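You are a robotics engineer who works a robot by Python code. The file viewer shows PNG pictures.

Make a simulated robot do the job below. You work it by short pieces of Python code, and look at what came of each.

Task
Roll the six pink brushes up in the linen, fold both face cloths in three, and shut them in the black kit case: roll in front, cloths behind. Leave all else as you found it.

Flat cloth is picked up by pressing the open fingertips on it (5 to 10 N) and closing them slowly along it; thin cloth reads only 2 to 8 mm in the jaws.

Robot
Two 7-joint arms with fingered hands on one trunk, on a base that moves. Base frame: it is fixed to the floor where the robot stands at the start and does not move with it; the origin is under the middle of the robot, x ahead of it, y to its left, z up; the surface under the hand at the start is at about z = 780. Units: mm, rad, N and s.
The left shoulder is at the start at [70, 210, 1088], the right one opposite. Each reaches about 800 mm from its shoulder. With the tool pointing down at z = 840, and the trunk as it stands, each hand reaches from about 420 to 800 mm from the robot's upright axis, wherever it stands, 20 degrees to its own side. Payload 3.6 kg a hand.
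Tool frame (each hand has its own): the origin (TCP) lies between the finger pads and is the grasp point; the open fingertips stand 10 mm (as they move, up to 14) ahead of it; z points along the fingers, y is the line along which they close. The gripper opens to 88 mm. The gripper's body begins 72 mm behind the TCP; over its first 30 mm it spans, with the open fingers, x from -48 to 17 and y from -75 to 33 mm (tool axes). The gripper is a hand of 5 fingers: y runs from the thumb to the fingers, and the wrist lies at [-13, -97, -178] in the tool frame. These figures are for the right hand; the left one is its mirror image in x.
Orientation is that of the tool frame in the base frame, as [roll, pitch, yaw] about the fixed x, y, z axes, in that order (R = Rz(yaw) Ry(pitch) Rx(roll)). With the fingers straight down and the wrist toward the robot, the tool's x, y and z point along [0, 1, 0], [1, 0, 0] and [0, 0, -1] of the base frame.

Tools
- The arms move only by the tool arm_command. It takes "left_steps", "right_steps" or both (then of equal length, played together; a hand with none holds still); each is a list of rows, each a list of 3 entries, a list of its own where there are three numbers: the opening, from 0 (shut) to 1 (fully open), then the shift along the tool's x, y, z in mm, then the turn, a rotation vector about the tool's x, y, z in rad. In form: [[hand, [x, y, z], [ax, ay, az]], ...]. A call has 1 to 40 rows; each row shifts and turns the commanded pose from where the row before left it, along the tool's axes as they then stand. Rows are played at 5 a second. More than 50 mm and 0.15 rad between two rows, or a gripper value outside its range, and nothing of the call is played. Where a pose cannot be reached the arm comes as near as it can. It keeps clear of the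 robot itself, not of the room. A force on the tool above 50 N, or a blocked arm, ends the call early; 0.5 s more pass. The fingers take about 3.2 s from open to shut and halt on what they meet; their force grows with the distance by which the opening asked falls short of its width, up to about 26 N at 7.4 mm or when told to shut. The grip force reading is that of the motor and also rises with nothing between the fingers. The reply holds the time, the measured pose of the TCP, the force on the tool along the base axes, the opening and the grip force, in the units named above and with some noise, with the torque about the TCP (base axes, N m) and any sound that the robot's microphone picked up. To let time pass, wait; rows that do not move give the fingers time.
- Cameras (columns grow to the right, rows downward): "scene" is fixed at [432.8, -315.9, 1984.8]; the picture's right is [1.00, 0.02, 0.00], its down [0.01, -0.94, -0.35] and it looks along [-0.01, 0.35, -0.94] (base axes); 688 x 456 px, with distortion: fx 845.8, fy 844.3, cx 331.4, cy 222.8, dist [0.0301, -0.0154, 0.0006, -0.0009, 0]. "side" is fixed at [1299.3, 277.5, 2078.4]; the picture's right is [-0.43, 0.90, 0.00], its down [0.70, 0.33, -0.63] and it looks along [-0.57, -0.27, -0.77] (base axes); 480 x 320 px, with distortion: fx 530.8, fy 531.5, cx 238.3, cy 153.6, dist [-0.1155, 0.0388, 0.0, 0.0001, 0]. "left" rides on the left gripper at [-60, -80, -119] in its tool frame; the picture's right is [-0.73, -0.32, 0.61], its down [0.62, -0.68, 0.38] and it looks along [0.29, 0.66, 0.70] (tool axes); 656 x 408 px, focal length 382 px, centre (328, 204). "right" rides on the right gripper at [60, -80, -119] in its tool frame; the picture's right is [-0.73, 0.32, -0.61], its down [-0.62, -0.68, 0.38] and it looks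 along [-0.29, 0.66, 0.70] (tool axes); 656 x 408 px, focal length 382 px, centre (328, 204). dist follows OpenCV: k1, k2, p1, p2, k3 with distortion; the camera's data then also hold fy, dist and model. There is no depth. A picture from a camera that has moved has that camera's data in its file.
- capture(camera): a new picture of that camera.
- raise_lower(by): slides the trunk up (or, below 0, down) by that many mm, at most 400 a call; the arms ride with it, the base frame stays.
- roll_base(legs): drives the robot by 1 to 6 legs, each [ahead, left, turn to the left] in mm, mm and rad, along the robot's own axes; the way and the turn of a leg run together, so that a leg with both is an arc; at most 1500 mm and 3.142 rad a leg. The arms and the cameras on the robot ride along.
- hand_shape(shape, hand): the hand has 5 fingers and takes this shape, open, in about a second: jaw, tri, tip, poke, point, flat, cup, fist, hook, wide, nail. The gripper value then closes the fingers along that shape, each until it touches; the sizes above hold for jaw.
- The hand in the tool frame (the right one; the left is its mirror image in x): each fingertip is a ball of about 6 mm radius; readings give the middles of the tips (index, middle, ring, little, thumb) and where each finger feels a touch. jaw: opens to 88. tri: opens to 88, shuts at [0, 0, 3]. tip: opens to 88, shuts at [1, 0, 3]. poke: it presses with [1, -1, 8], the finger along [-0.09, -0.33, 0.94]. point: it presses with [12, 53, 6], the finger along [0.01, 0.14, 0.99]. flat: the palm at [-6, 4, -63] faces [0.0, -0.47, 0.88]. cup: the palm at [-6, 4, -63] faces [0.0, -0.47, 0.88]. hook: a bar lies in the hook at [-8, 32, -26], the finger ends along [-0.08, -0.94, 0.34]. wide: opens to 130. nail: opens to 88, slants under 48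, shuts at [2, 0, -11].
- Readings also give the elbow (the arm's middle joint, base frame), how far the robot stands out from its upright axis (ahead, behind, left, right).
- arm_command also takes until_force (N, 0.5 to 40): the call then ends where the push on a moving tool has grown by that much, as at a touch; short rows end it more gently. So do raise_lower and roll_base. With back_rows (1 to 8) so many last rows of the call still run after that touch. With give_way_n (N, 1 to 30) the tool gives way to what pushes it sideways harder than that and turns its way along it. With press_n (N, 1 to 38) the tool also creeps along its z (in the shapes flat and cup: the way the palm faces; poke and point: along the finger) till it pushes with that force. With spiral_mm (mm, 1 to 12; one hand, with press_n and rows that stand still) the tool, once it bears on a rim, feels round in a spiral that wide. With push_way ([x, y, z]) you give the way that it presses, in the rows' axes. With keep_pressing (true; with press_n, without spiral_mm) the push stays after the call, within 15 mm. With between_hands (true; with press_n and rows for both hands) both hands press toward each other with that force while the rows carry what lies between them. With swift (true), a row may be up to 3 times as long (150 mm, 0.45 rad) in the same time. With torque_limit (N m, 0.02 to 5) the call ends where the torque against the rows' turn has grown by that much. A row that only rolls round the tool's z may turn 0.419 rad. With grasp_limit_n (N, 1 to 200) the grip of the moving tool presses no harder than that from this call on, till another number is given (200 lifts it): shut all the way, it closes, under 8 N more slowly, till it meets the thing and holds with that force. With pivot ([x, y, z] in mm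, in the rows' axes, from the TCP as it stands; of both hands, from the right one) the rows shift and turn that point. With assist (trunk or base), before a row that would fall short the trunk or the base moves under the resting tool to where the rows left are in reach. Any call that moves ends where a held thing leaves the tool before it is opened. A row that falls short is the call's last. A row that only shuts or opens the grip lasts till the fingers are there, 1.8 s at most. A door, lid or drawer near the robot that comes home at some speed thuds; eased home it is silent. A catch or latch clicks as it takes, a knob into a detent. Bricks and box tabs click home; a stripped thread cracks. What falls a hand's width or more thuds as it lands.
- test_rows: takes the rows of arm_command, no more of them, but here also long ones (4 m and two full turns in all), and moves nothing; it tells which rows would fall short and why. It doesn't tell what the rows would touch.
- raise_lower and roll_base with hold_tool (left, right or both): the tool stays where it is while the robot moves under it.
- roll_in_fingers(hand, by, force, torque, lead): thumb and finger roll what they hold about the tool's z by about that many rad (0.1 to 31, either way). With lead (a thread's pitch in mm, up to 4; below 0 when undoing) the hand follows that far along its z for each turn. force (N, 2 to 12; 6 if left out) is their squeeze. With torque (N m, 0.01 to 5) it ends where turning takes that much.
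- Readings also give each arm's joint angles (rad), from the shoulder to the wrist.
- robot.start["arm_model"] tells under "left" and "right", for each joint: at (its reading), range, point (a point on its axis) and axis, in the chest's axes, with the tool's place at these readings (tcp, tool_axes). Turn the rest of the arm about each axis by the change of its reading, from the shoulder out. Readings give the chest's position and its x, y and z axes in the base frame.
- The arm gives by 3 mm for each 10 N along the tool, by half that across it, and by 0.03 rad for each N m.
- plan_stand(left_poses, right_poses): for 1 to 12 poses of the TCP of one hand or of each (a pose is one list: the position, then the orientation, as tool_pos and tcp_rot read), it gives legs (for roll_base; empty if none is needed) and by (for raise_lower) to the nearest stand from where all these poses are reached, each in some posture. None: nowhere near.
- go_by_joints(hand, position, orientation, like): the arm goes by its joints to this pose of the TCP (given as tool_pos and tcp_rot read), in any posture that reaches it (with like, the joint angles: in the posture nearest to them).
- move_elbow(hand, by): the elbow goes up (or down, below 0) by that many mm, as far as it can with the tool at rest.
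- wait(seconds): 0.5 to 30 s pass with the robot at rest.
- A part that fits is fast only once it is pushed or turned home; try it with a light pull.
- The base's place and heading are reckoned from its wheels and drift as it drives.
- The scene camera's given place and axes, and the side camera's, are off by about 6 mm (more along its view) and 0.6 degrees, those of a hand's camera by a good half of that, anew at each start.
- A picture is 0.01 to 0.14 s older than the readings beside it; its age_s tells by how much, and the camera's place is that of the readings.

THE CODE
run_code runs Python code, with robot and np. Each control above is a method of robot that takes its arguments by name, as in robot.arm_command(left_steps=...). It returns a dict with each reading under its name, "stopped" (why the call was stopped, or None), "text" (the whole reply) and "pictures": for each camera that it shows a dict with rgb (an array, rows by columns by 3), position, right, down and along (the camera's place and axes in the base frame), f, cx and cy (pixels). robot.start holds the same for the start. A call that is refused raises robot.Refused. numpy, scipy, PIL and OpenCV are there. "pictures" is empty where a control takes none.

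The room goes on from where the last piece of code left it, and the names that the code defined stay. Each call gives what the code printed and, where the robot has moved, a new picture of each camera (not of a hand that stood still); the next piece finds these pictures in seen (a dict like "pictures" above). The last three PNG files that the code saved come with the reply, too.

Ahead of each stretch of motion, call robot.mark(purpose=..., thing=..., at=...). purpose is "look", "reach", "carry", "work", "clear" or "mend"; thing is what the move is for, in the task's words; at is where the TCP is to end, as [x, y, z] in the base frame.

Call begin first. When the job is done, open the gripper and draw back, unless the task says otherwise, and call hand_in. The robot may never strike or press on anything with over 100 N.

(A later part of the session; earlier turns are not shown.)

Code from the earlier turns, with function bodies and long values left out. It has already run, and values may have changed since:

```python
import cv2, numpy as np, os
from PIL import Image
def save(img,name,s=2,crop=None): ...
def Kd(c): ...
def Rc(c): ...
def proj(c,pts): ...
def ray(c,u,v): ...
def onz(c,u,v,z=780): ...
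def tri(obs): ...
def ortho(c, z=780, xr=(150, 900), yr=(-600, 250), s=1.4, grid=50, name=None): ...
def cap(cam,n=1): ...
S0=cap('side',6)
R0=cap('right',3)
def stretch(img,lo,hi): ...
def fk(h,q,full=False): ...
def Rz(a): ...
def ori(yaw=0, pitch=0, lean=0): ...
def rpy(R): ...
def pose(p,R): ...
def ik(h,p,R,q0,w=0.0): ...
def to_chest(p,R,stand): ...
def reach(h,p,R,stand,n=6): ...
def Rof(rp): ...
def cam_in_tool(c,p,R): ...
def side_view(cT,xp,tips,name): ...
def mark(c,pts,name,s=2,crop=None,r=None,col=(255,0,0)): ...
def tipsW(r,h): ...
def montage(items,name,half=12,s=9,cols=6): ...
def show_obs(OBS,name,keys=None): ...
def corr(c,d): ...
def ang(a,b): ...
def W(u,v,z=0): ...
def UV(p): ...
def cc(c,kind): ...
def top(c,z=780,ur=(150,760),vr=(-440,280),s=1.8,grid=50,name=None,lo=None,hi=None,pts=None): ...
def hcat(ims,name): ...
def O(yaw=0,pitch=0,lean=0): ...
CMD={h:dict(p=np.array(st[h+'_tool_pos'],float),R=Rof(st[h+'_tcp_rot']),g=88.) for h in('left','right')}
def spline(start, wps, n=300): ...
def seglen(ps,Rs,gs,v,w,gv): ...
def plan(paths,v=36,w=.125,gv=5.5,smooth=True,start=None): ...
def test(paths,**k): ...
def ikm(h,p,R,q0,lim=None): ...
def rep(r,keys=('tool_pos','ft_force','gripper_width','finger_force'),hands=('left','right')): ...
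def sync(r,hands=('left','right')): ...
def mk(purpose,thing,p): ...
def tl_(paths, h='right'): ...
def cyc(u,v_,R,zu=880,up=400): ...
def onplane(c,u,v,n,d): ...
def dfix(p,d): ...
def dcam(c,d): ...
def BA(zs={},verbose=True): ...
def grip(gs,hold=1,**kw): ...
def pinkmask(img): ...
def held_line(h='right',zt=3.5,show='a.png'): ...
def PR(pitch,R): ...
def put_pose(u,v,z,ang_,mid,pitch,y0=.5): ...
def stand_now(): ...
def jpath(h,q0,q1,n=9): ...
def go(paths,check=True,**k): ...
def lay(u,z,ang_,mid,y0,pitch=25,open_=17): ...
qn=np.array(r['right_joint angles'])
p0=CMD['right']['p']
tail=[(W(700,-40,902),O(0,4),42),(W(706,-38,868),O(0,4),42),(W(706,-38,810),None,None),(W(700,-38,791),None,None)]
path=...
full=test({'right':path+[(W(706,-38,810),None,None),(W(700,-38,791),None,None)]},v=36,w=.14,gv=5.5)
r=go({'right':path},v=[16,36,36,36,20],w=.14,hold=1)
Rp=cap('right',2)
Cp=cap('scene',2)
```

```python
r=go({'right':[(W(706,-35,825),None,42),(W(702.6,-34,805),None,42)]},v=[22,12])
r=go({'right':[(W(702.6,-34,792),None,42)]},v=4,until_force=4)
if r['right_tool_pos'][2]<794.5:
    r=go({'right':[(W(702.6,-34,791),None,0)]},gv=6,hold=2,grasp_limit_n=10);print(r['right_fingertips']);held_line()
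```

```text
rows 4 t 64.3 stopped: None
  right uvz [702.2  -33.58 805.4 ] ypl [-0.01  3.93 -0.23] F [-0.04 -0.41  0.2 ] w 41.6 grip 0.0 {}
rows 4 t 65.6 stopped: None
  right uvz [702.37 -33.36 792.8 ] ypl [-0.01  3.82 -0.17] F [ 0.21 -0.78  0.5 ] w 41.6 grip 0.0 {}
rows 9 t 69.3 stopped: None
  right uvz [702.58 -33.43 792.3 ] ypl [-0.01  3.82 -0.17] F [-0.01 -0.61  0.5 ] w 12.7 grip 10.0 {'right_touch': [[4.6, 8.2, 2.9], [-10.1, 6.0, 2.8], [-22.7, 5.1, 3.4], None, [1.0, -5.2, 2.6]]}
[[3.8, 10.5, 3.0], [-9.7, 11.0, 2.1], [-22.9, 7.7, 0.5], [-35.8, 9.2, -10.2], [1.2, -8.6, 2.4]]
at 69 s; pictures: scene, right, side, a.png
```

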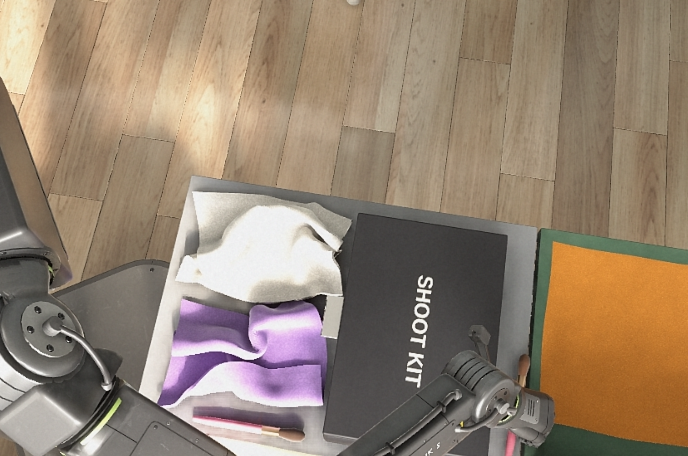

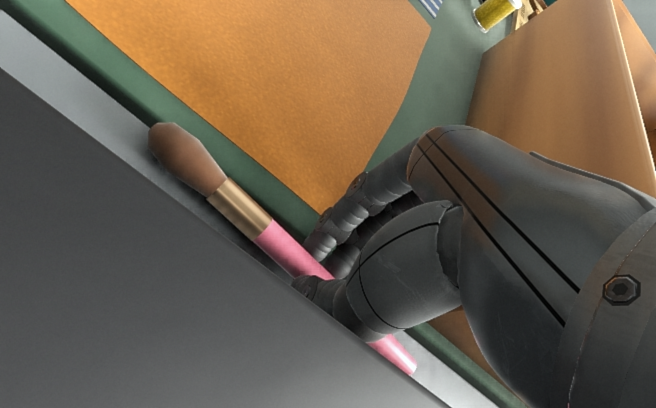

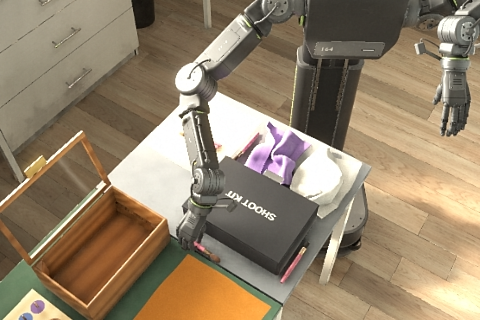

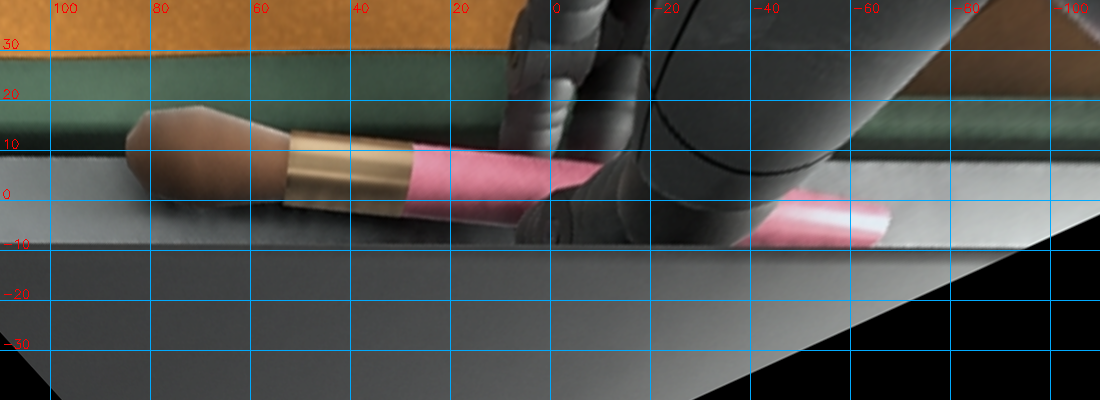

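```python
p,R=put_pose(416,-257,802,7.6,9,25,1.6)
mk('carry','pink brush',p-[0,0,8])
path=[(W(705,-33,830),None,0),(W(702,-36,886),None,0),(W(620,-110,897),O(3,10),None),(W(480,-235,870),O(6,20),None),(p+W(4,0,14),R,None),(p,R,None)]
r=go({'right':path},v=[22,30,38,38,30,12],w=.14);print(r['right_joint angles'])
r=lay(416,794,7.6,9,1.6)
```

```text
rows 16 t 71.2 stopped: stopped in row 6 (right hand): the held thing left the tool; the commanded pose is now the measured one
  right uvz [651.84 -80.45 896.1 ] ypl [ 1.99  8.23 -0.12] F [ 0.07 -0.49 -0.4 ] w 0.0 grip 10.2 {}
   {'stopped in row 6 (right hand)': 'the held thing left the tool; the commanded pose is now the measured one'}
[0.599, 1.206, -0.749, 1.703, 0.834, -1.206, 1.009]
rows 127 t 98.6 stopped: None
  right uvz [ 415.16 -266.76  795.8 ] ypl [ 7.91 24.59  2.9 ] F [ 0.03 -0.2  -0.3 ] w 0.0 grip 3.1 {}
rows 5 t 100.5 stopped: None
  right uvz [ 415.29 -266.95  797.1 ] ypl [ 7.91 24.59  2.9 ] F [-0.61  0.01 -1.  ] w 18.6 grip 0.0 {}
at 101 s; pictures: scene, right, side, b.png
```

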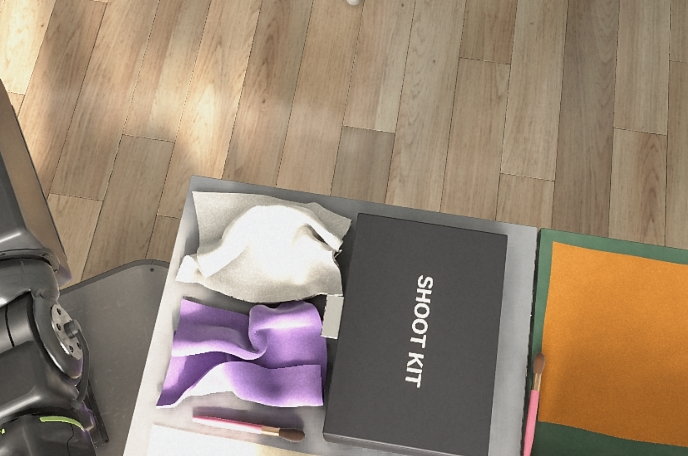

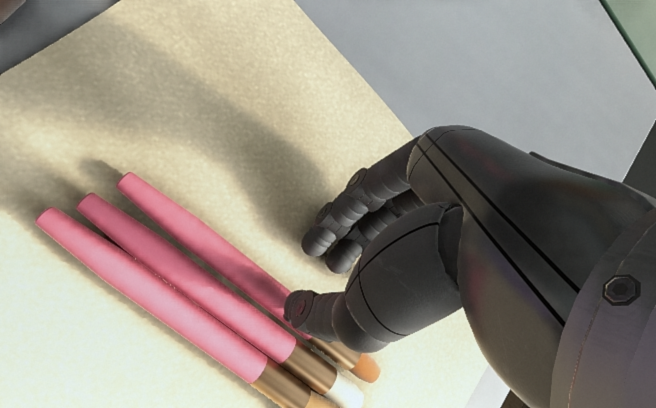

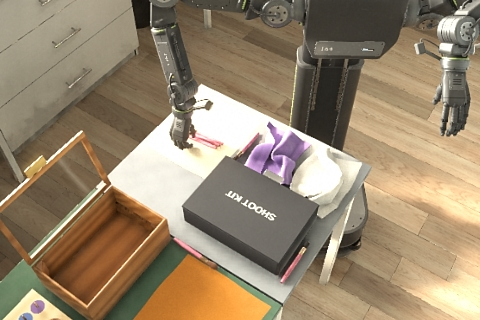

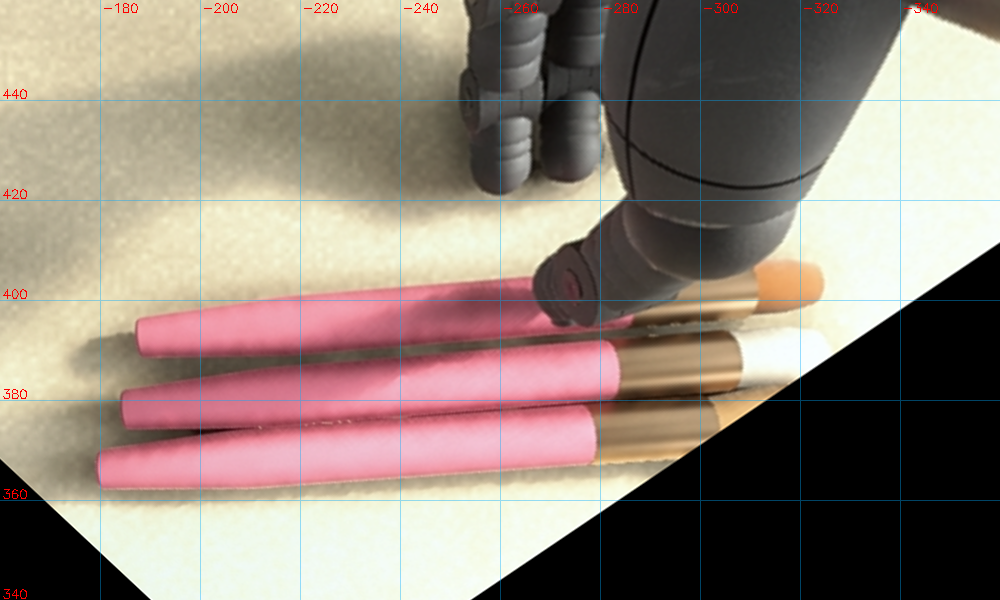

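```python
_go2=go
def go(paths,**k):
    r=_go2(paths,**k)
    if r['stopped'] and not('until_force' in k and 'as much as was asked' in r['stopped']):
        raise RuntimeError(r['stopped'])
    return r
Cp=cap('scene',3);Sp=cap('side',4)
a=top(cc(Cp,'scene'),786,(660,760),(-130,70),5,10);b=top(cc(Sp,'side'),786,(660,760),(-130,70),5,10)
Image.fromarray(np.vstack([a,b])).save('a.png')
p0=CMD['right']['p']
path=[(p0+W(4,0,24),None,22),(W(560,-230,860),O(3,0),22),(W(628,-148,903),O(0,0),22),(W(708,-42,905),O(0,0),22),(W(717,-38,850),O(0,0),22)]
print(r['right_joint angles']);print(test({'right':path+[(W(717,-38,789),None,None)]},v=36,w=.14,gv=5.5).split('\n')[0])
```

```text
[0.141, 1.836, -1.286, 2.056, 0.661, -0.339, 1.461]
every row is in reach
at 101 s; pictures: scene, side, a.png
```

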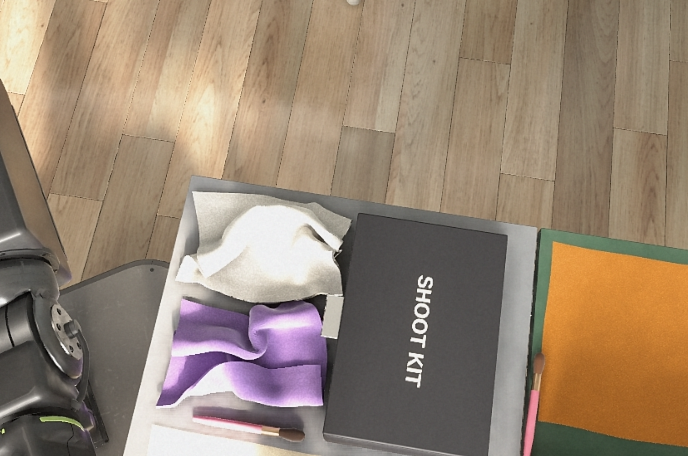

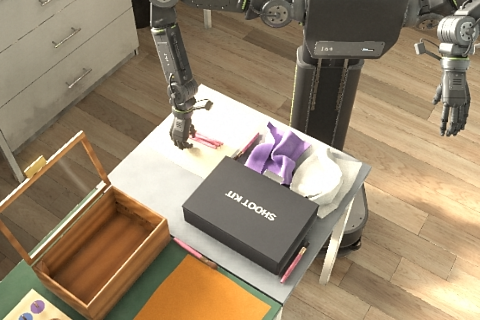

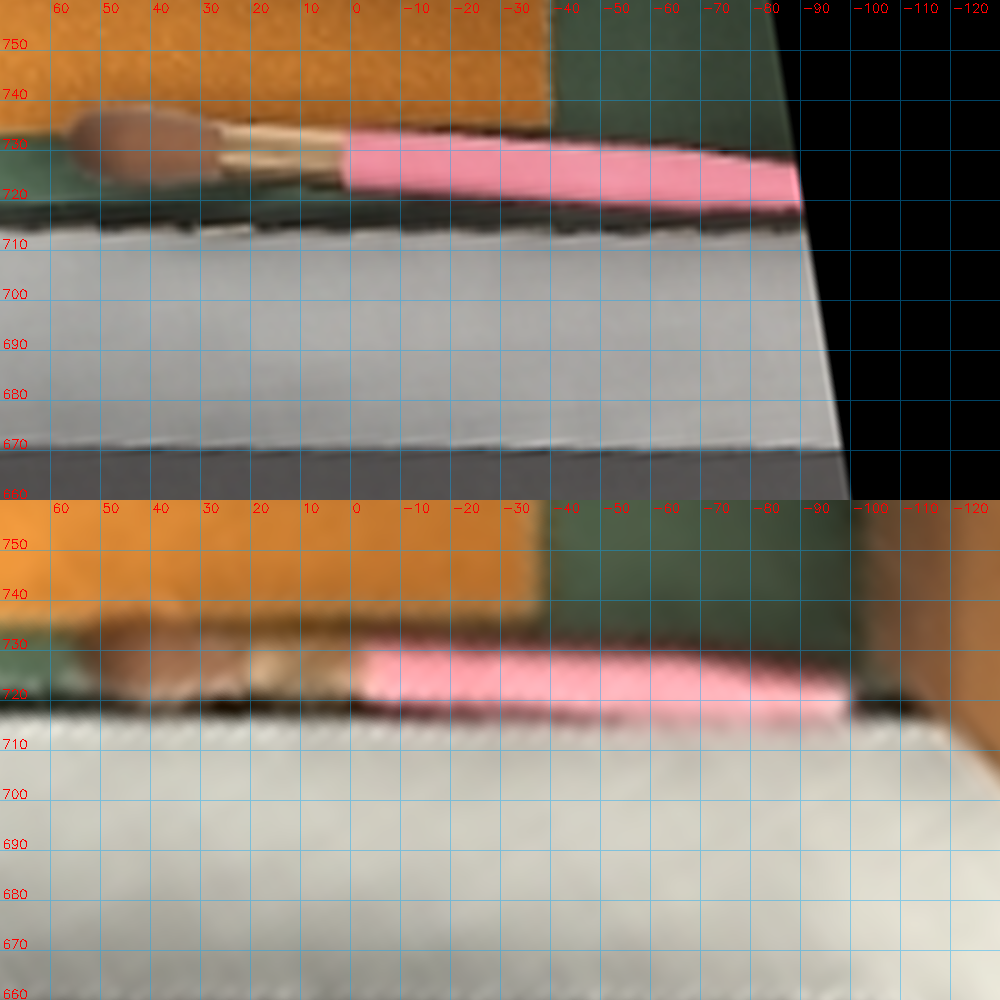

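```python
mk('mend','pink brush',W(725,-47,790))
path=[(p0+W(4,0,24),None,22),(W(560,-230,860),O(3,0),22),(W(628,-148,903),O(0,0),22),(W(708,-46,908),O(-2,0),22),(W(725,-45,870),O(-3,0),22),(W(725,-47,815),O(-3,0),22)]
r=go({'right':path},v=[16,36,36,36,30,24],w=.14,hold=1);print(r['right_joint angles'],r['right_fingertips'])
Rp=cap('right',2)
top(cc(Rp,'right'),787,(680,780),(-130,70),5,10,'b.png')
```

```text
rows 18 t 104.5 stopped: None
  right uvz [725.3  -49.21 814.9 ] ypl [-3.32 -0.38 -0.52] F [-0.15 -1.03 -0.1 ] w 22.3 grip 0.0 {}
[0.737, 0.918, -0.953, 1.258, 0.546, -0.981, 1.115] [[5.2, 17.6, 2.6], [-9.1, 17.4, 3.2], [-22.5, 18.6, 0.4], [-36.8, 19.0, -9.8], [-0.6, -17.6, 2.5]]
at 104 s; pictures: scene, right, side, b.png
```

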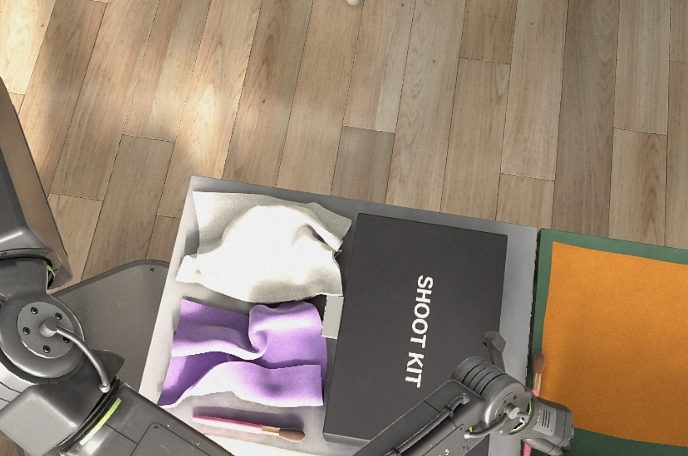

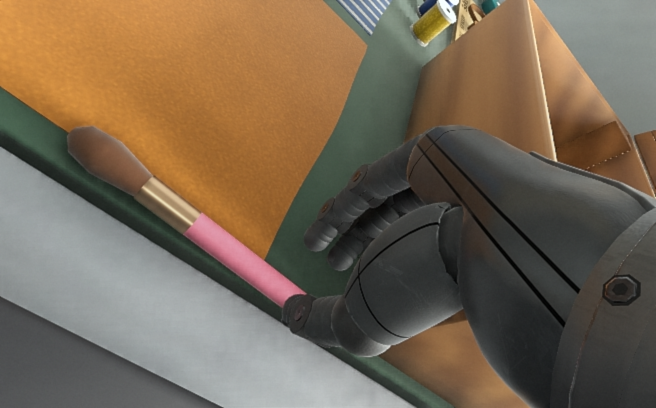

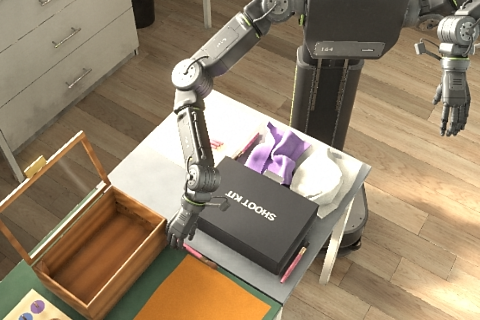

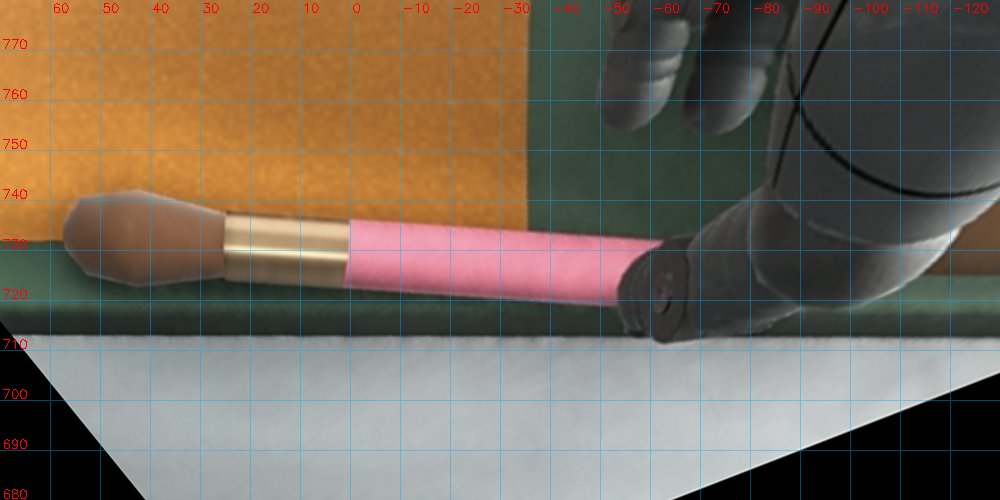

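```python
sync(r,['right'])
r=go({'right':[(W(726.3,-47,798),O(-3.3),22)]},v=17)
r=go({'right':[(W(726.3,-47,786),None,22)]},v=2.5,until_force=3)
r=grip({'right':0},hold=2,grasp_limit_n=8,press_n=3);print(r['right_fingertips']);held_line()
```

```text
rows 2 t 105.4 stopped: None
  right uvz [726.24 -47.36 797.8 ] ypl [-3.32  0.21 -0.23] F [ 0.17 -0.48  0.2 ] w 22.3 grip 0.0 {}
rows 5 t 107.2 stopped: stopped in row 5 (right hand): the force on the tool changed by as much as was asked; the commanded pose now lies on the row's line, as far along as the tool got
  right uvz [727.01 -47.04 790.1 ] ypl [-3.32  0.09 -0.11] F [-0.18 -0.13  0.2 ] w 23.5 grip 0.0 {'right_touch': [[8.2, 16.9, 10.2], None, None, None, None]}
   {'stopped in row 5 (right hand)': "the force on the tool changed by as much as was asked; the commanded pose now lies on the row's line, as far along as the tool got"}
t 109.2 stopped: None
  right uvz [726.1  -47.08 790.4 ] ypl [-3.2   0.09 -0.11] F [ 0.51 -0.03  2.4 ] w 6.4 grip 8.4 {'right_touch': [[6.1, 7.0, 4.5], [-9.7, 3.4, 3.0], [-21.7, 1.7, 2.2], None, [-0.1, -7.3, 2.5]]}
[[4.9, 9.8, 3.9], [-10.0, 8.4, 2.3], [-22.5, 6.2, -0.4], [-36.3, 5.5, -10.2], [1.4, -11.1, 3.3]]
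at 109 s; pictures: scene, right, side, a.png
```

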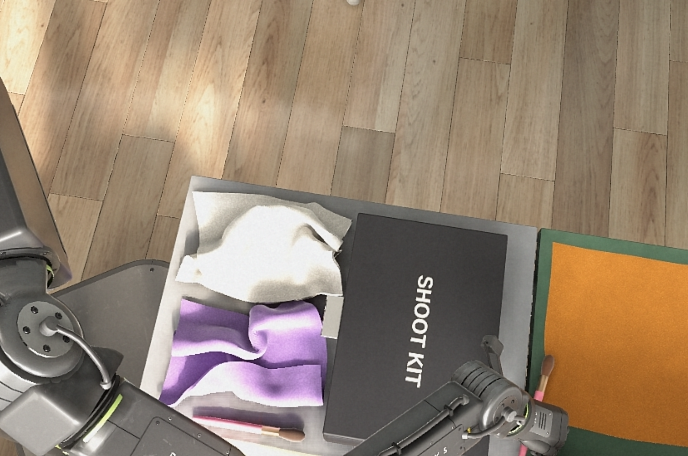

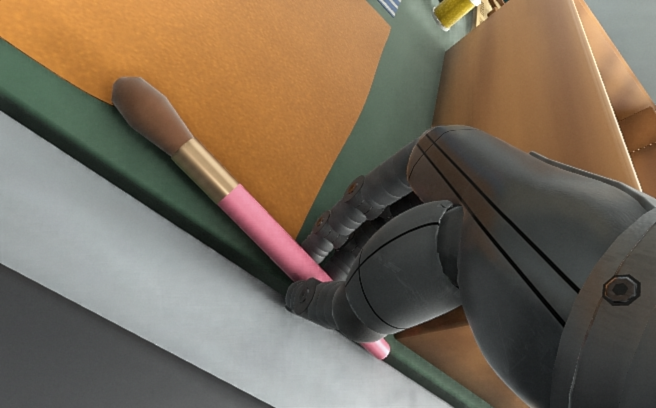

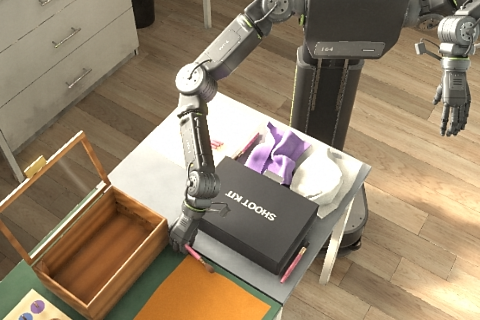

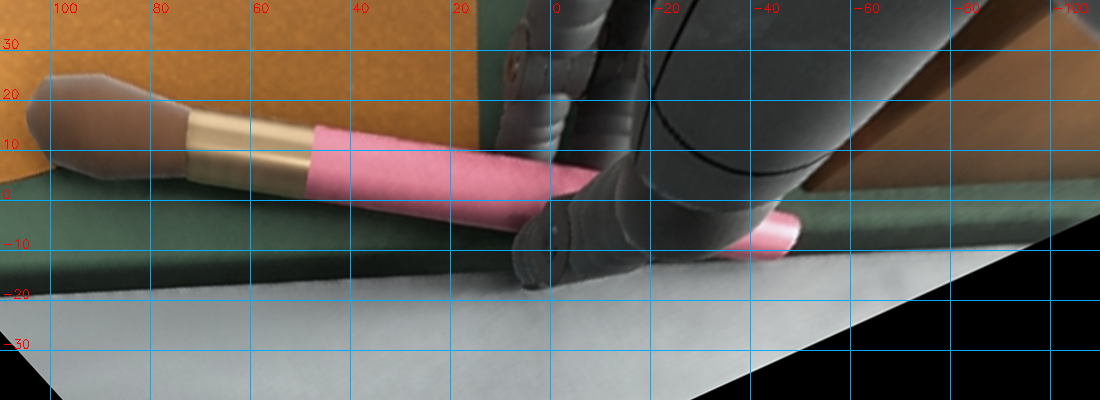

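```python
mk('carry','pink brush',W(410,-284,797))
r=go({'right':[(W(724,-45,822),None,0)]},v=8);print(r['right_fingertips']);held_line()
```

```text
rows 4 t 110.5 stopped: None
  right uvz [723.9  -45.17 820.3 ] ypl [-3.32  0.21 -0.23] F [ 0.33 -0.86 -0.3 ] w 6.2 grip 7.7 {'right_touch': [[5.2, 5.6, 3.2], [-9.6, 4.3, 3.0], [-22.0, 2.0, 3.0], None, [-0.8, -6.3, 2.4]]}
[[5.5, 10.4, 3.5], [-9.7, 8.4, 4.1], [-22.5, 6.2, -0.4], [-36.3, 5.5, -10.2], [-0.6, -10.9, 2.5]]
at 111 s; pictures: scene, right, side, a.png
```

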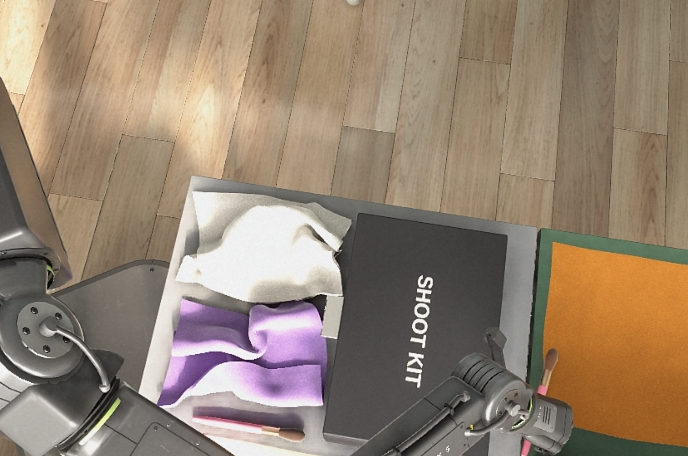

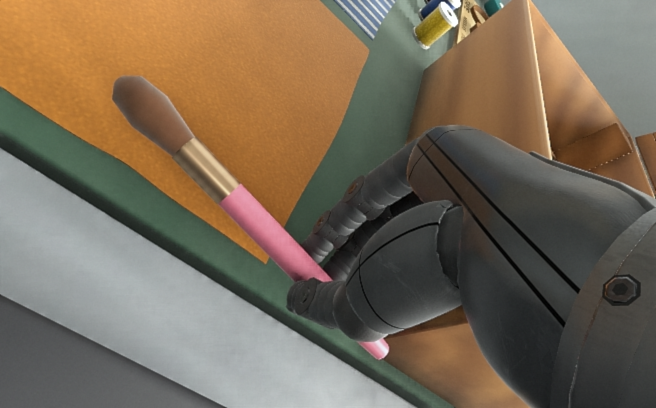

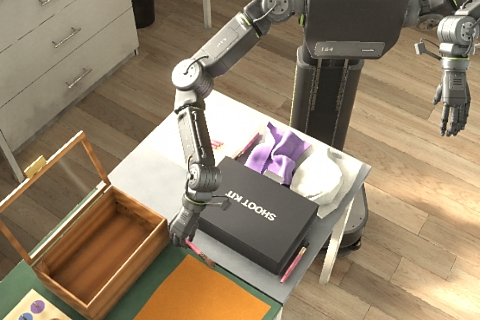

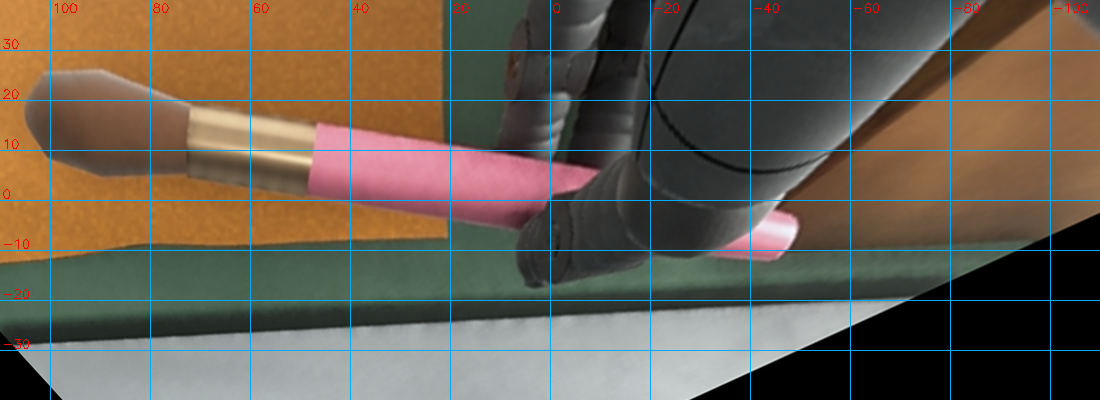

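```python
p,R=put_pose(412,-257,806,12.2,27.5,25,.2)
path=[(W(715,-45,884),O(-1),0),(W(630,-115,895),O(5,10),None),(W(490,-250,878),O(10,20),None),(p+W(6,0,18),R,None),(p,R,None)]
r=go({'right':path},v=[22,32,34,28,12],w=.14);print(r['right_joint angles']);sync(r,['right'])
Rp=cap('right',2);top(cc(Rp,'right'),787,(340,460),(-360,-160),5,20,'b.png');held_line()
```

```text
rows 17 t 114.5 stopped: None
  right uvz [ 413.2  -284.53  807.5 ] ypl [13.4  24.39  5.79] F [-0.71 -0.71 -0.6 ] w 6.4 grip 8.1 {'right_touch': [[4.7, 5.5, 4.4], [-8.9, 3.7, 3.0], [-22.4, 2.0, 2.6], None, [-1.0, -7.0, 3.2]]}
[0.394, 1.878, -1.518, 2.019, 0.998, -0.248, 0.998]
at 115 s; pictures: scene, right, side, b.png, a.png
```

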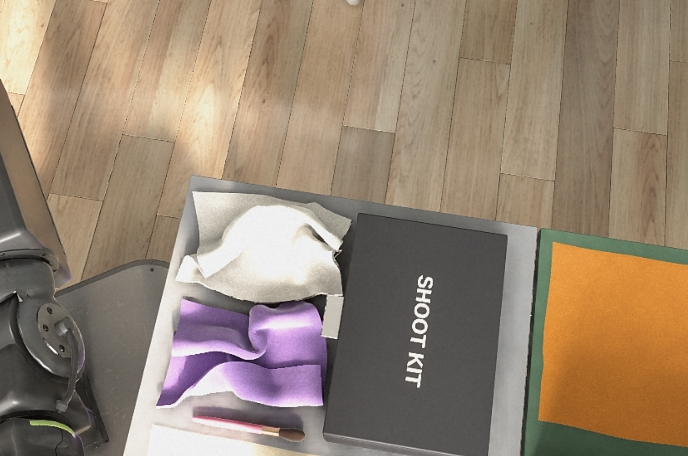

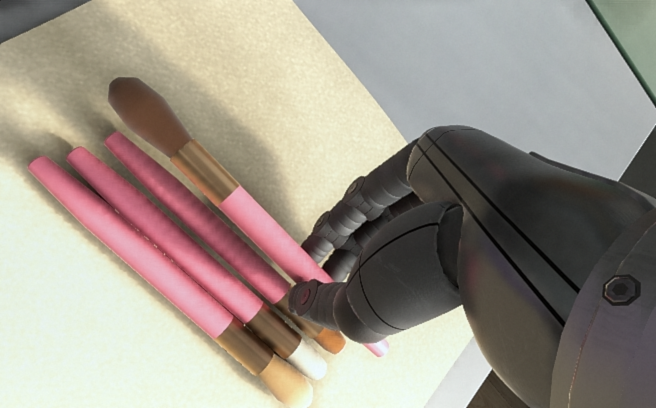

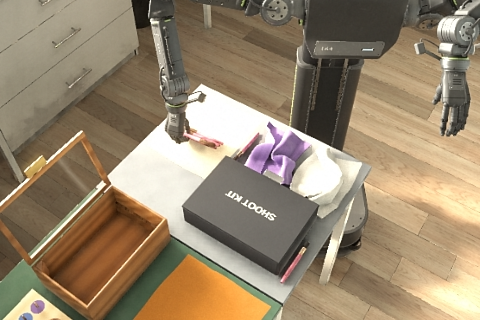

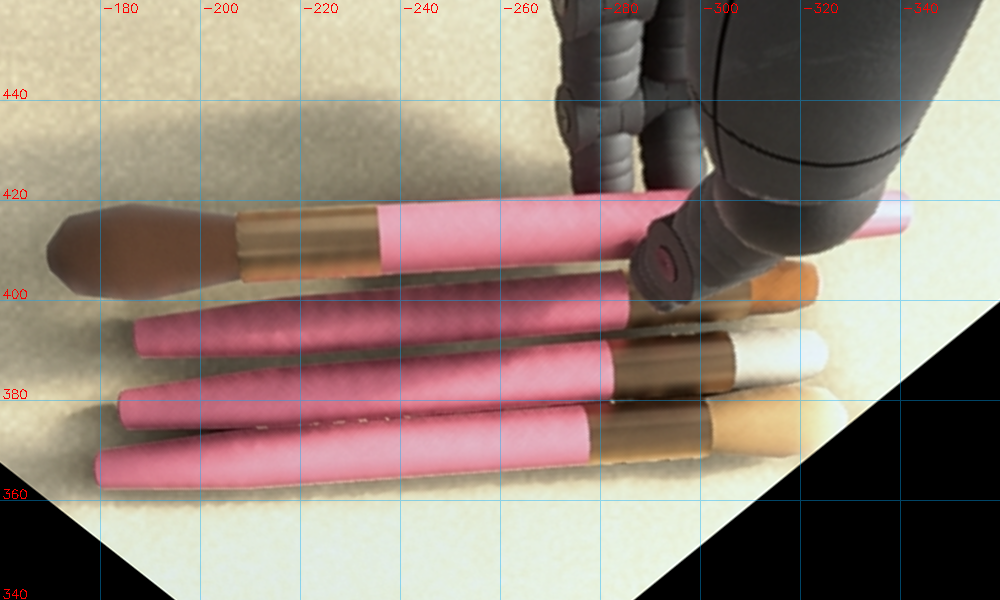

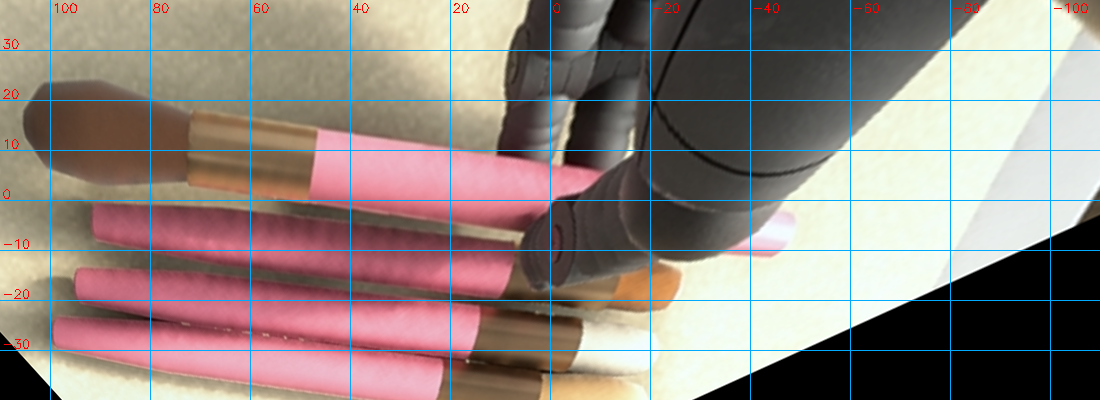

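```python
r=lay(411.5,794.5,12.2,27.5,.2)
p0=CMD['right']['p']
tailB1=[(W(605,240,900),O(90,12),44),(W(605,240,868),O(90,12),44),(W(605,235,792),None,None)]
for via in [[(W(540,-230,860),O(15,0),30),(W(610,-130,903),O(30,0),40),(W(610,80,910),O(65,5),44)],[(W(500,-200,885),O(25,10),30),(W(580,0,910),O(55,10),40)],[(W(560,-230,860),O(3,0),30),(W(628,-140,903),O(10,0),40),(W(620,80,910),O(55,5),44)]]:
    print(test({'right':[(p0+W(4,0,24),None,22)]+via+tailB1},v=36,w=.14,gv=5.5).split('\n')[0][:200])
```

```text
rows 6 t 116.1 stopped: None
  right uvz [ 413.23 -285.44  796.2 ] ypl [13.4  24.39  5.79] F [-0.78 -0.21  0.9 ] w 6.2 grip 7.7 {'right_touch': [[4.8, 7.0, 4.2], [-8.3, 3.5, 2.4], [-22.7, 1.6, 3.3], None, [-1.1, -8.0, 3.6]]}
rows 5 t 117.7 stopped: None
  right uvz [ 413.31 -285.93  797.1 ] ypl [13.4  24.39  5.79] F [-1.14 -0.47 -0.7 ] w 16.1 grip 0.1 {}
every row is in reach
every row is in reach
every row is in reach
at 118 s; pictures: scene, right, side, b.png
```

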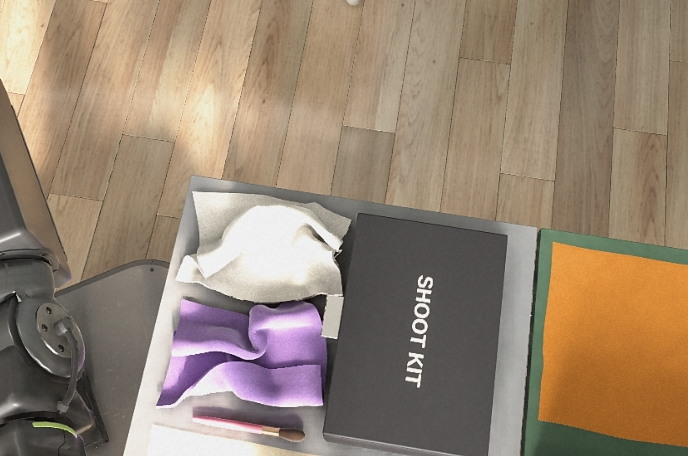

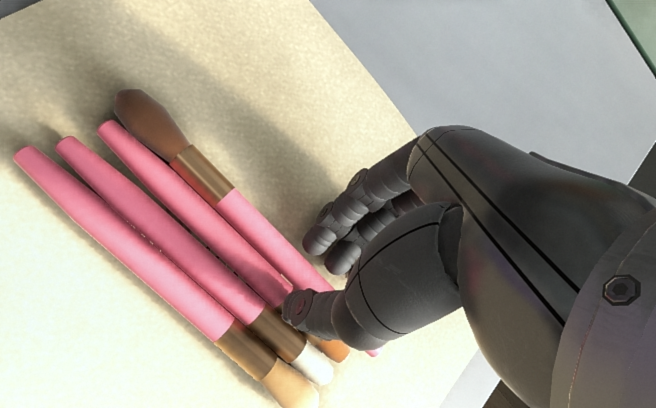

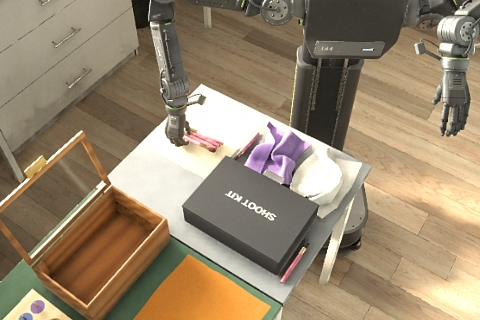

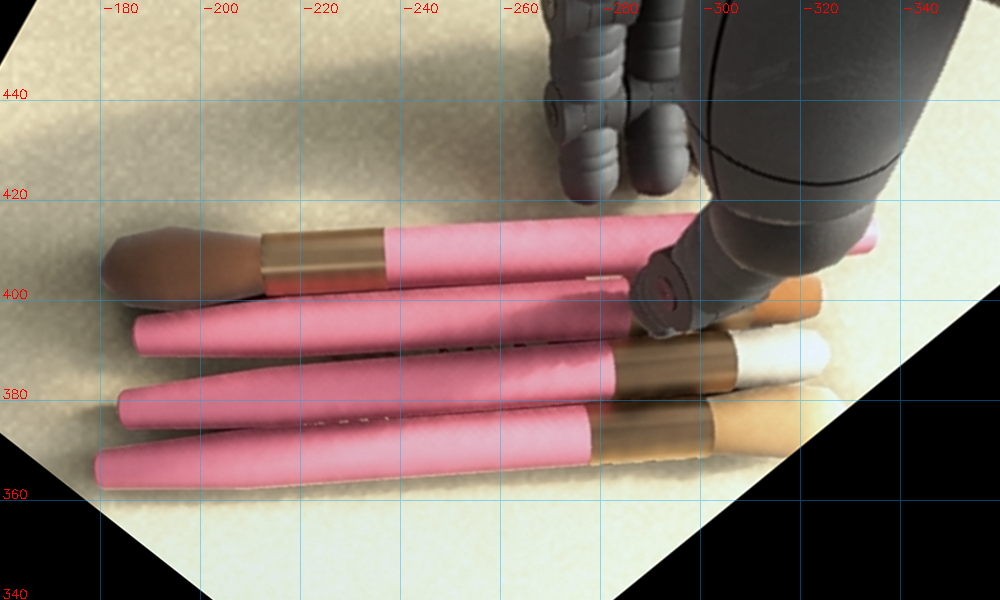

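```python
mk('reach','pink brush',W(600,256,790))
path=[(p0+W(4,0,24),None,22),(W(500,-200,885),O(25,10),36),(W(580,0,910),O(55,6),60),(W(600,245,900),O(90,2),88),(W(600,262,866),O(90,1.5),88)]
t=test({'right':path+[(W(600,256,789),None,None),(W(600,243,790),None,None),(W(600,246,890),None,None)]},v=36,w=.14,gv=5.5).split('\n')[0];print(t);assert 'every' in t
r=go({'right':path},v=[16,38,40,40,22],w=.14,hold=1);print(r['right_joint angles'],r['right_fingertips']);sync(r,['right'])
Rp=cap('right',2);Cp=cap('scene',2)
hcat([top(cc(Rp,'right'),786.5,(500,700),(170,270),5,10),top(cc(Rp,'right'),859,(500,700),(170,270),5,10)],'b.png')
mark(cc(Cp,'scene'),tipsW(r,'right'),'a.png',5,(400,130,560,280),r=6)
```

```text
every row is in reach
rows 20 t 122.8 stopped: None
  right uvz [600.58 261.23 865.1 ] ypl [89.9   1.92  0.  ] F [-0.29 -0.75 -0.2 ] w 83.3 grip 0.0 {}
[1.038, 0.354, -0.974, 0.888, 1.333, -1.038, -0.714] [[5.4, 48.3, 1.8], [-9.8, 50.0, 4.1], [-22.9, 50.3, 1.0], [-36.5, 48.0, -15.5], [-0.6, -49.9, 1.0]]
at 123 s; pictures: scene, right, side, b.png, a.png
```

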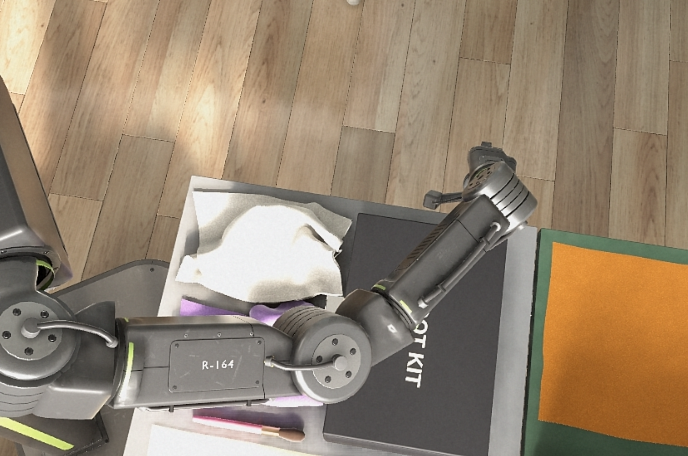

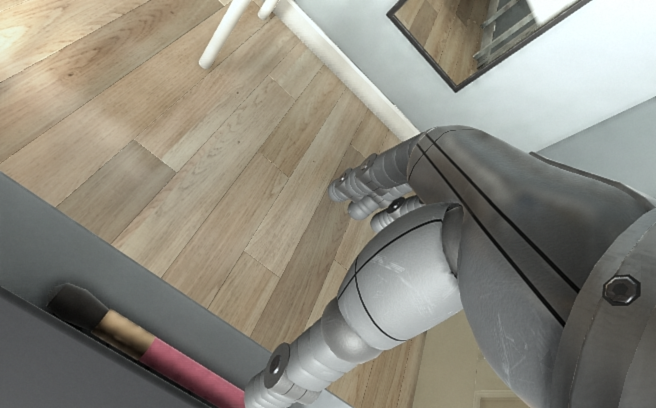

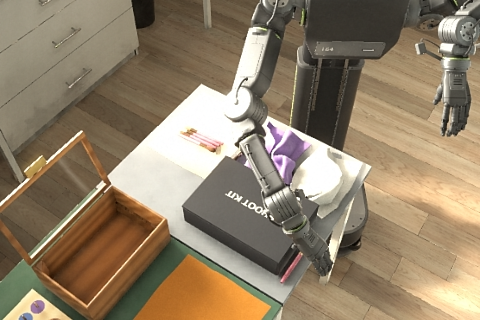

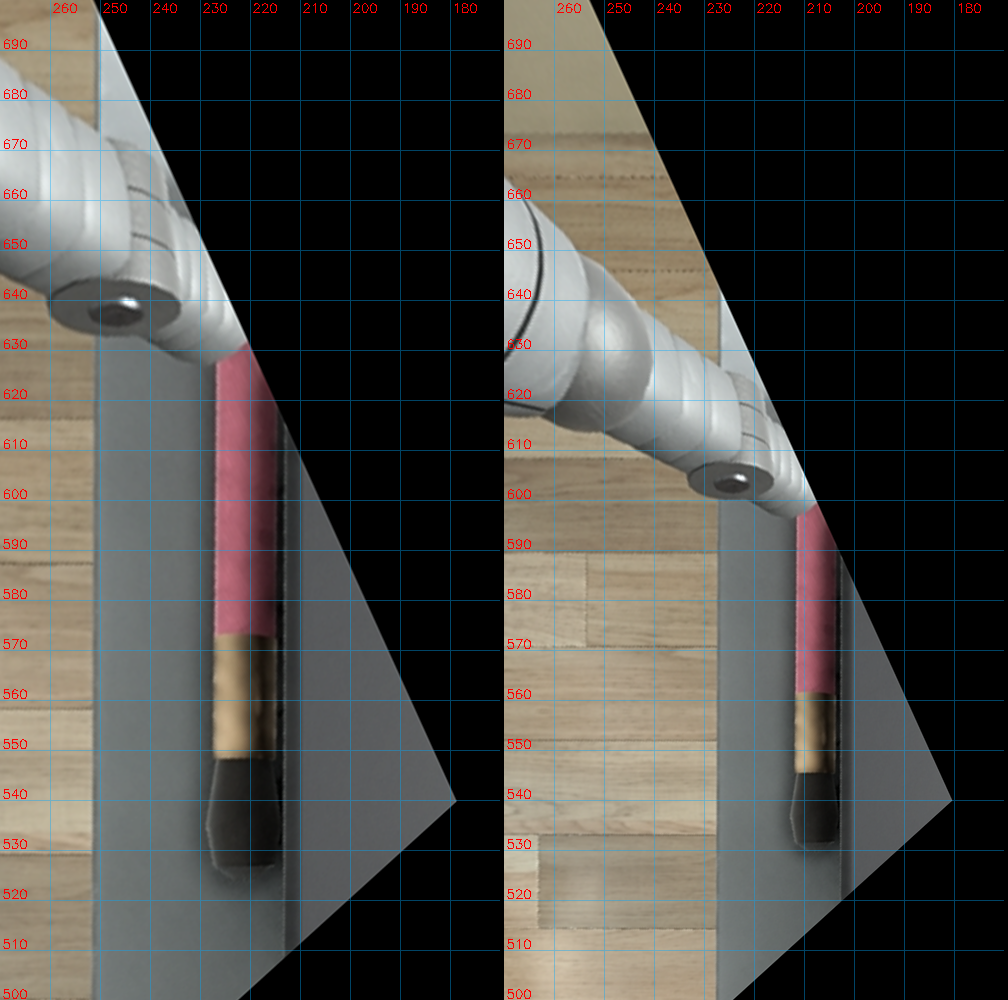

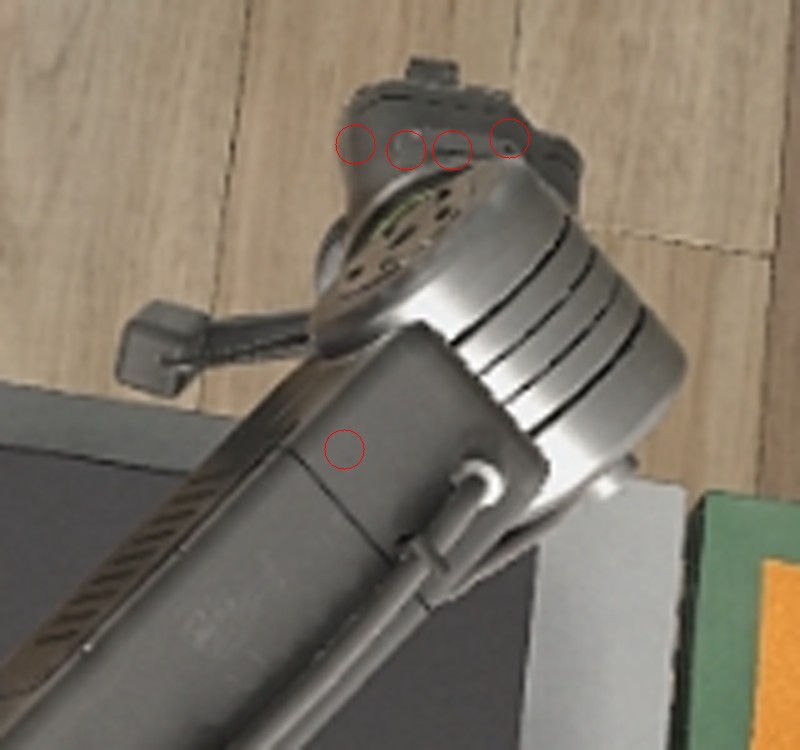

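```python
r=go({'right':[(W(599,262,825),O(90,1.5),88),(W(599,258.6,803),None,88)]},v=[20,11],hold=1);sync(r,['right'])
r=go({'right':[(W(599,258.3,786),None,88)]},v=3,until_force=3);print(UV(tipsW(r,'right')))
```

```text
rows 6 t 124.3 stopped: None
  right uvz [599.26 259.22 803.  ] ypl [90.01  1.41 -0.17] F [-0.11 -1.33  0.3 ] w 83.3 grip 0.2 {}
rows 6 t 126.3 stopped: None
  right uvz [599.47 258.44 786.1 ] ypl [89.89  1.52 -0.23] F [0.2  0.74 1.7 ] w 81.9 grip 0.2 {'right_touch': [None, None, None, None, [2.0, -54.0, 2.4]]}
[[594.17 306.69 782.99]
 [609.38 308.3  780.71]
 [622.47 308.66 783.85]
 [636.   306.78 800.46]
 [599.98 208.53 786.43]]
at 126 s; pictures: scene, right, side
```

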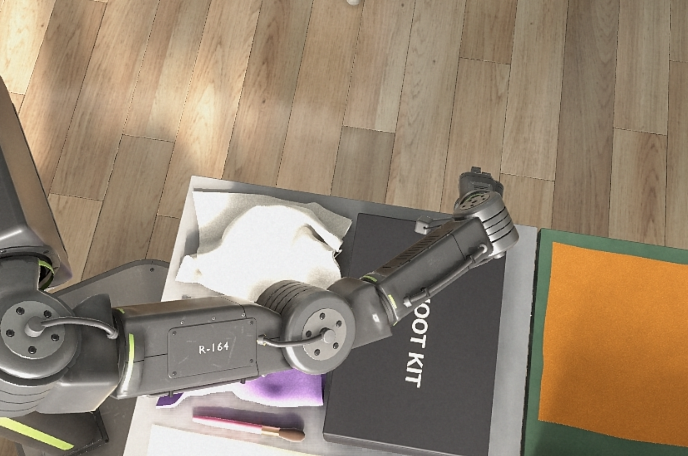

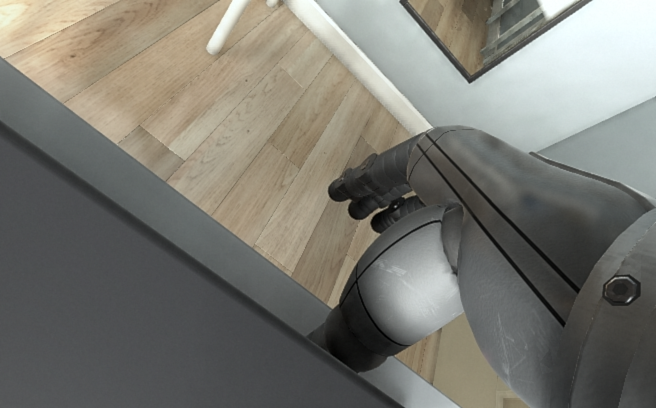

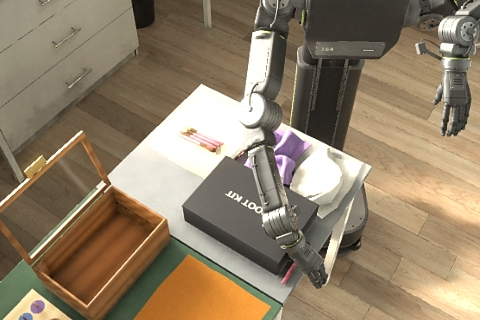

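```python
path=[(W(599,258.3,787),None,76),(W(599,251.5,788.2),None,58),(W(599,247.5,789),None,42),(W(599,246.2,789.5),None,26),(W(599,245.8,789.8),O(90,1.5),9),(None,None,0)]
r=go({'right':path},gv=4.5,hold=2,grasp_limit_n=8);print(r['right_fingertips'],UV(tipsW(r,'right')));held_line()
```

```text
rows 22 t 132.6 stopped: None
  right uvz [598.79 245.81 790.  ] ypl [89.9   1.41 -0.23] F [ 0.47 -0.44  0.7 ] w 11.7 grip 8.1 {'right_touch': [[4.7, 7.4, 3.9], [-8.8, 7.3, 3.5], [-22.9, 5.6, 0.8], None, [0.6, -4.2, 1.5]]}
[[5.4, 11.1, 3.1], [-8.4, 11.3, 3.3], [-22.7, 10.6, -0.8], [-36.3, 7.1, -9.4], [0.8, -9.4, 1.6]] [[593.42 256.84 786.61]
 [607.22 257.01 786.46]
 [621.5  256.39 790.63]
 [635.06 253.08 799.37]
 [597.98 236.38 788.63]]
at 133 s; pictures: scene, right, side, a.png
```

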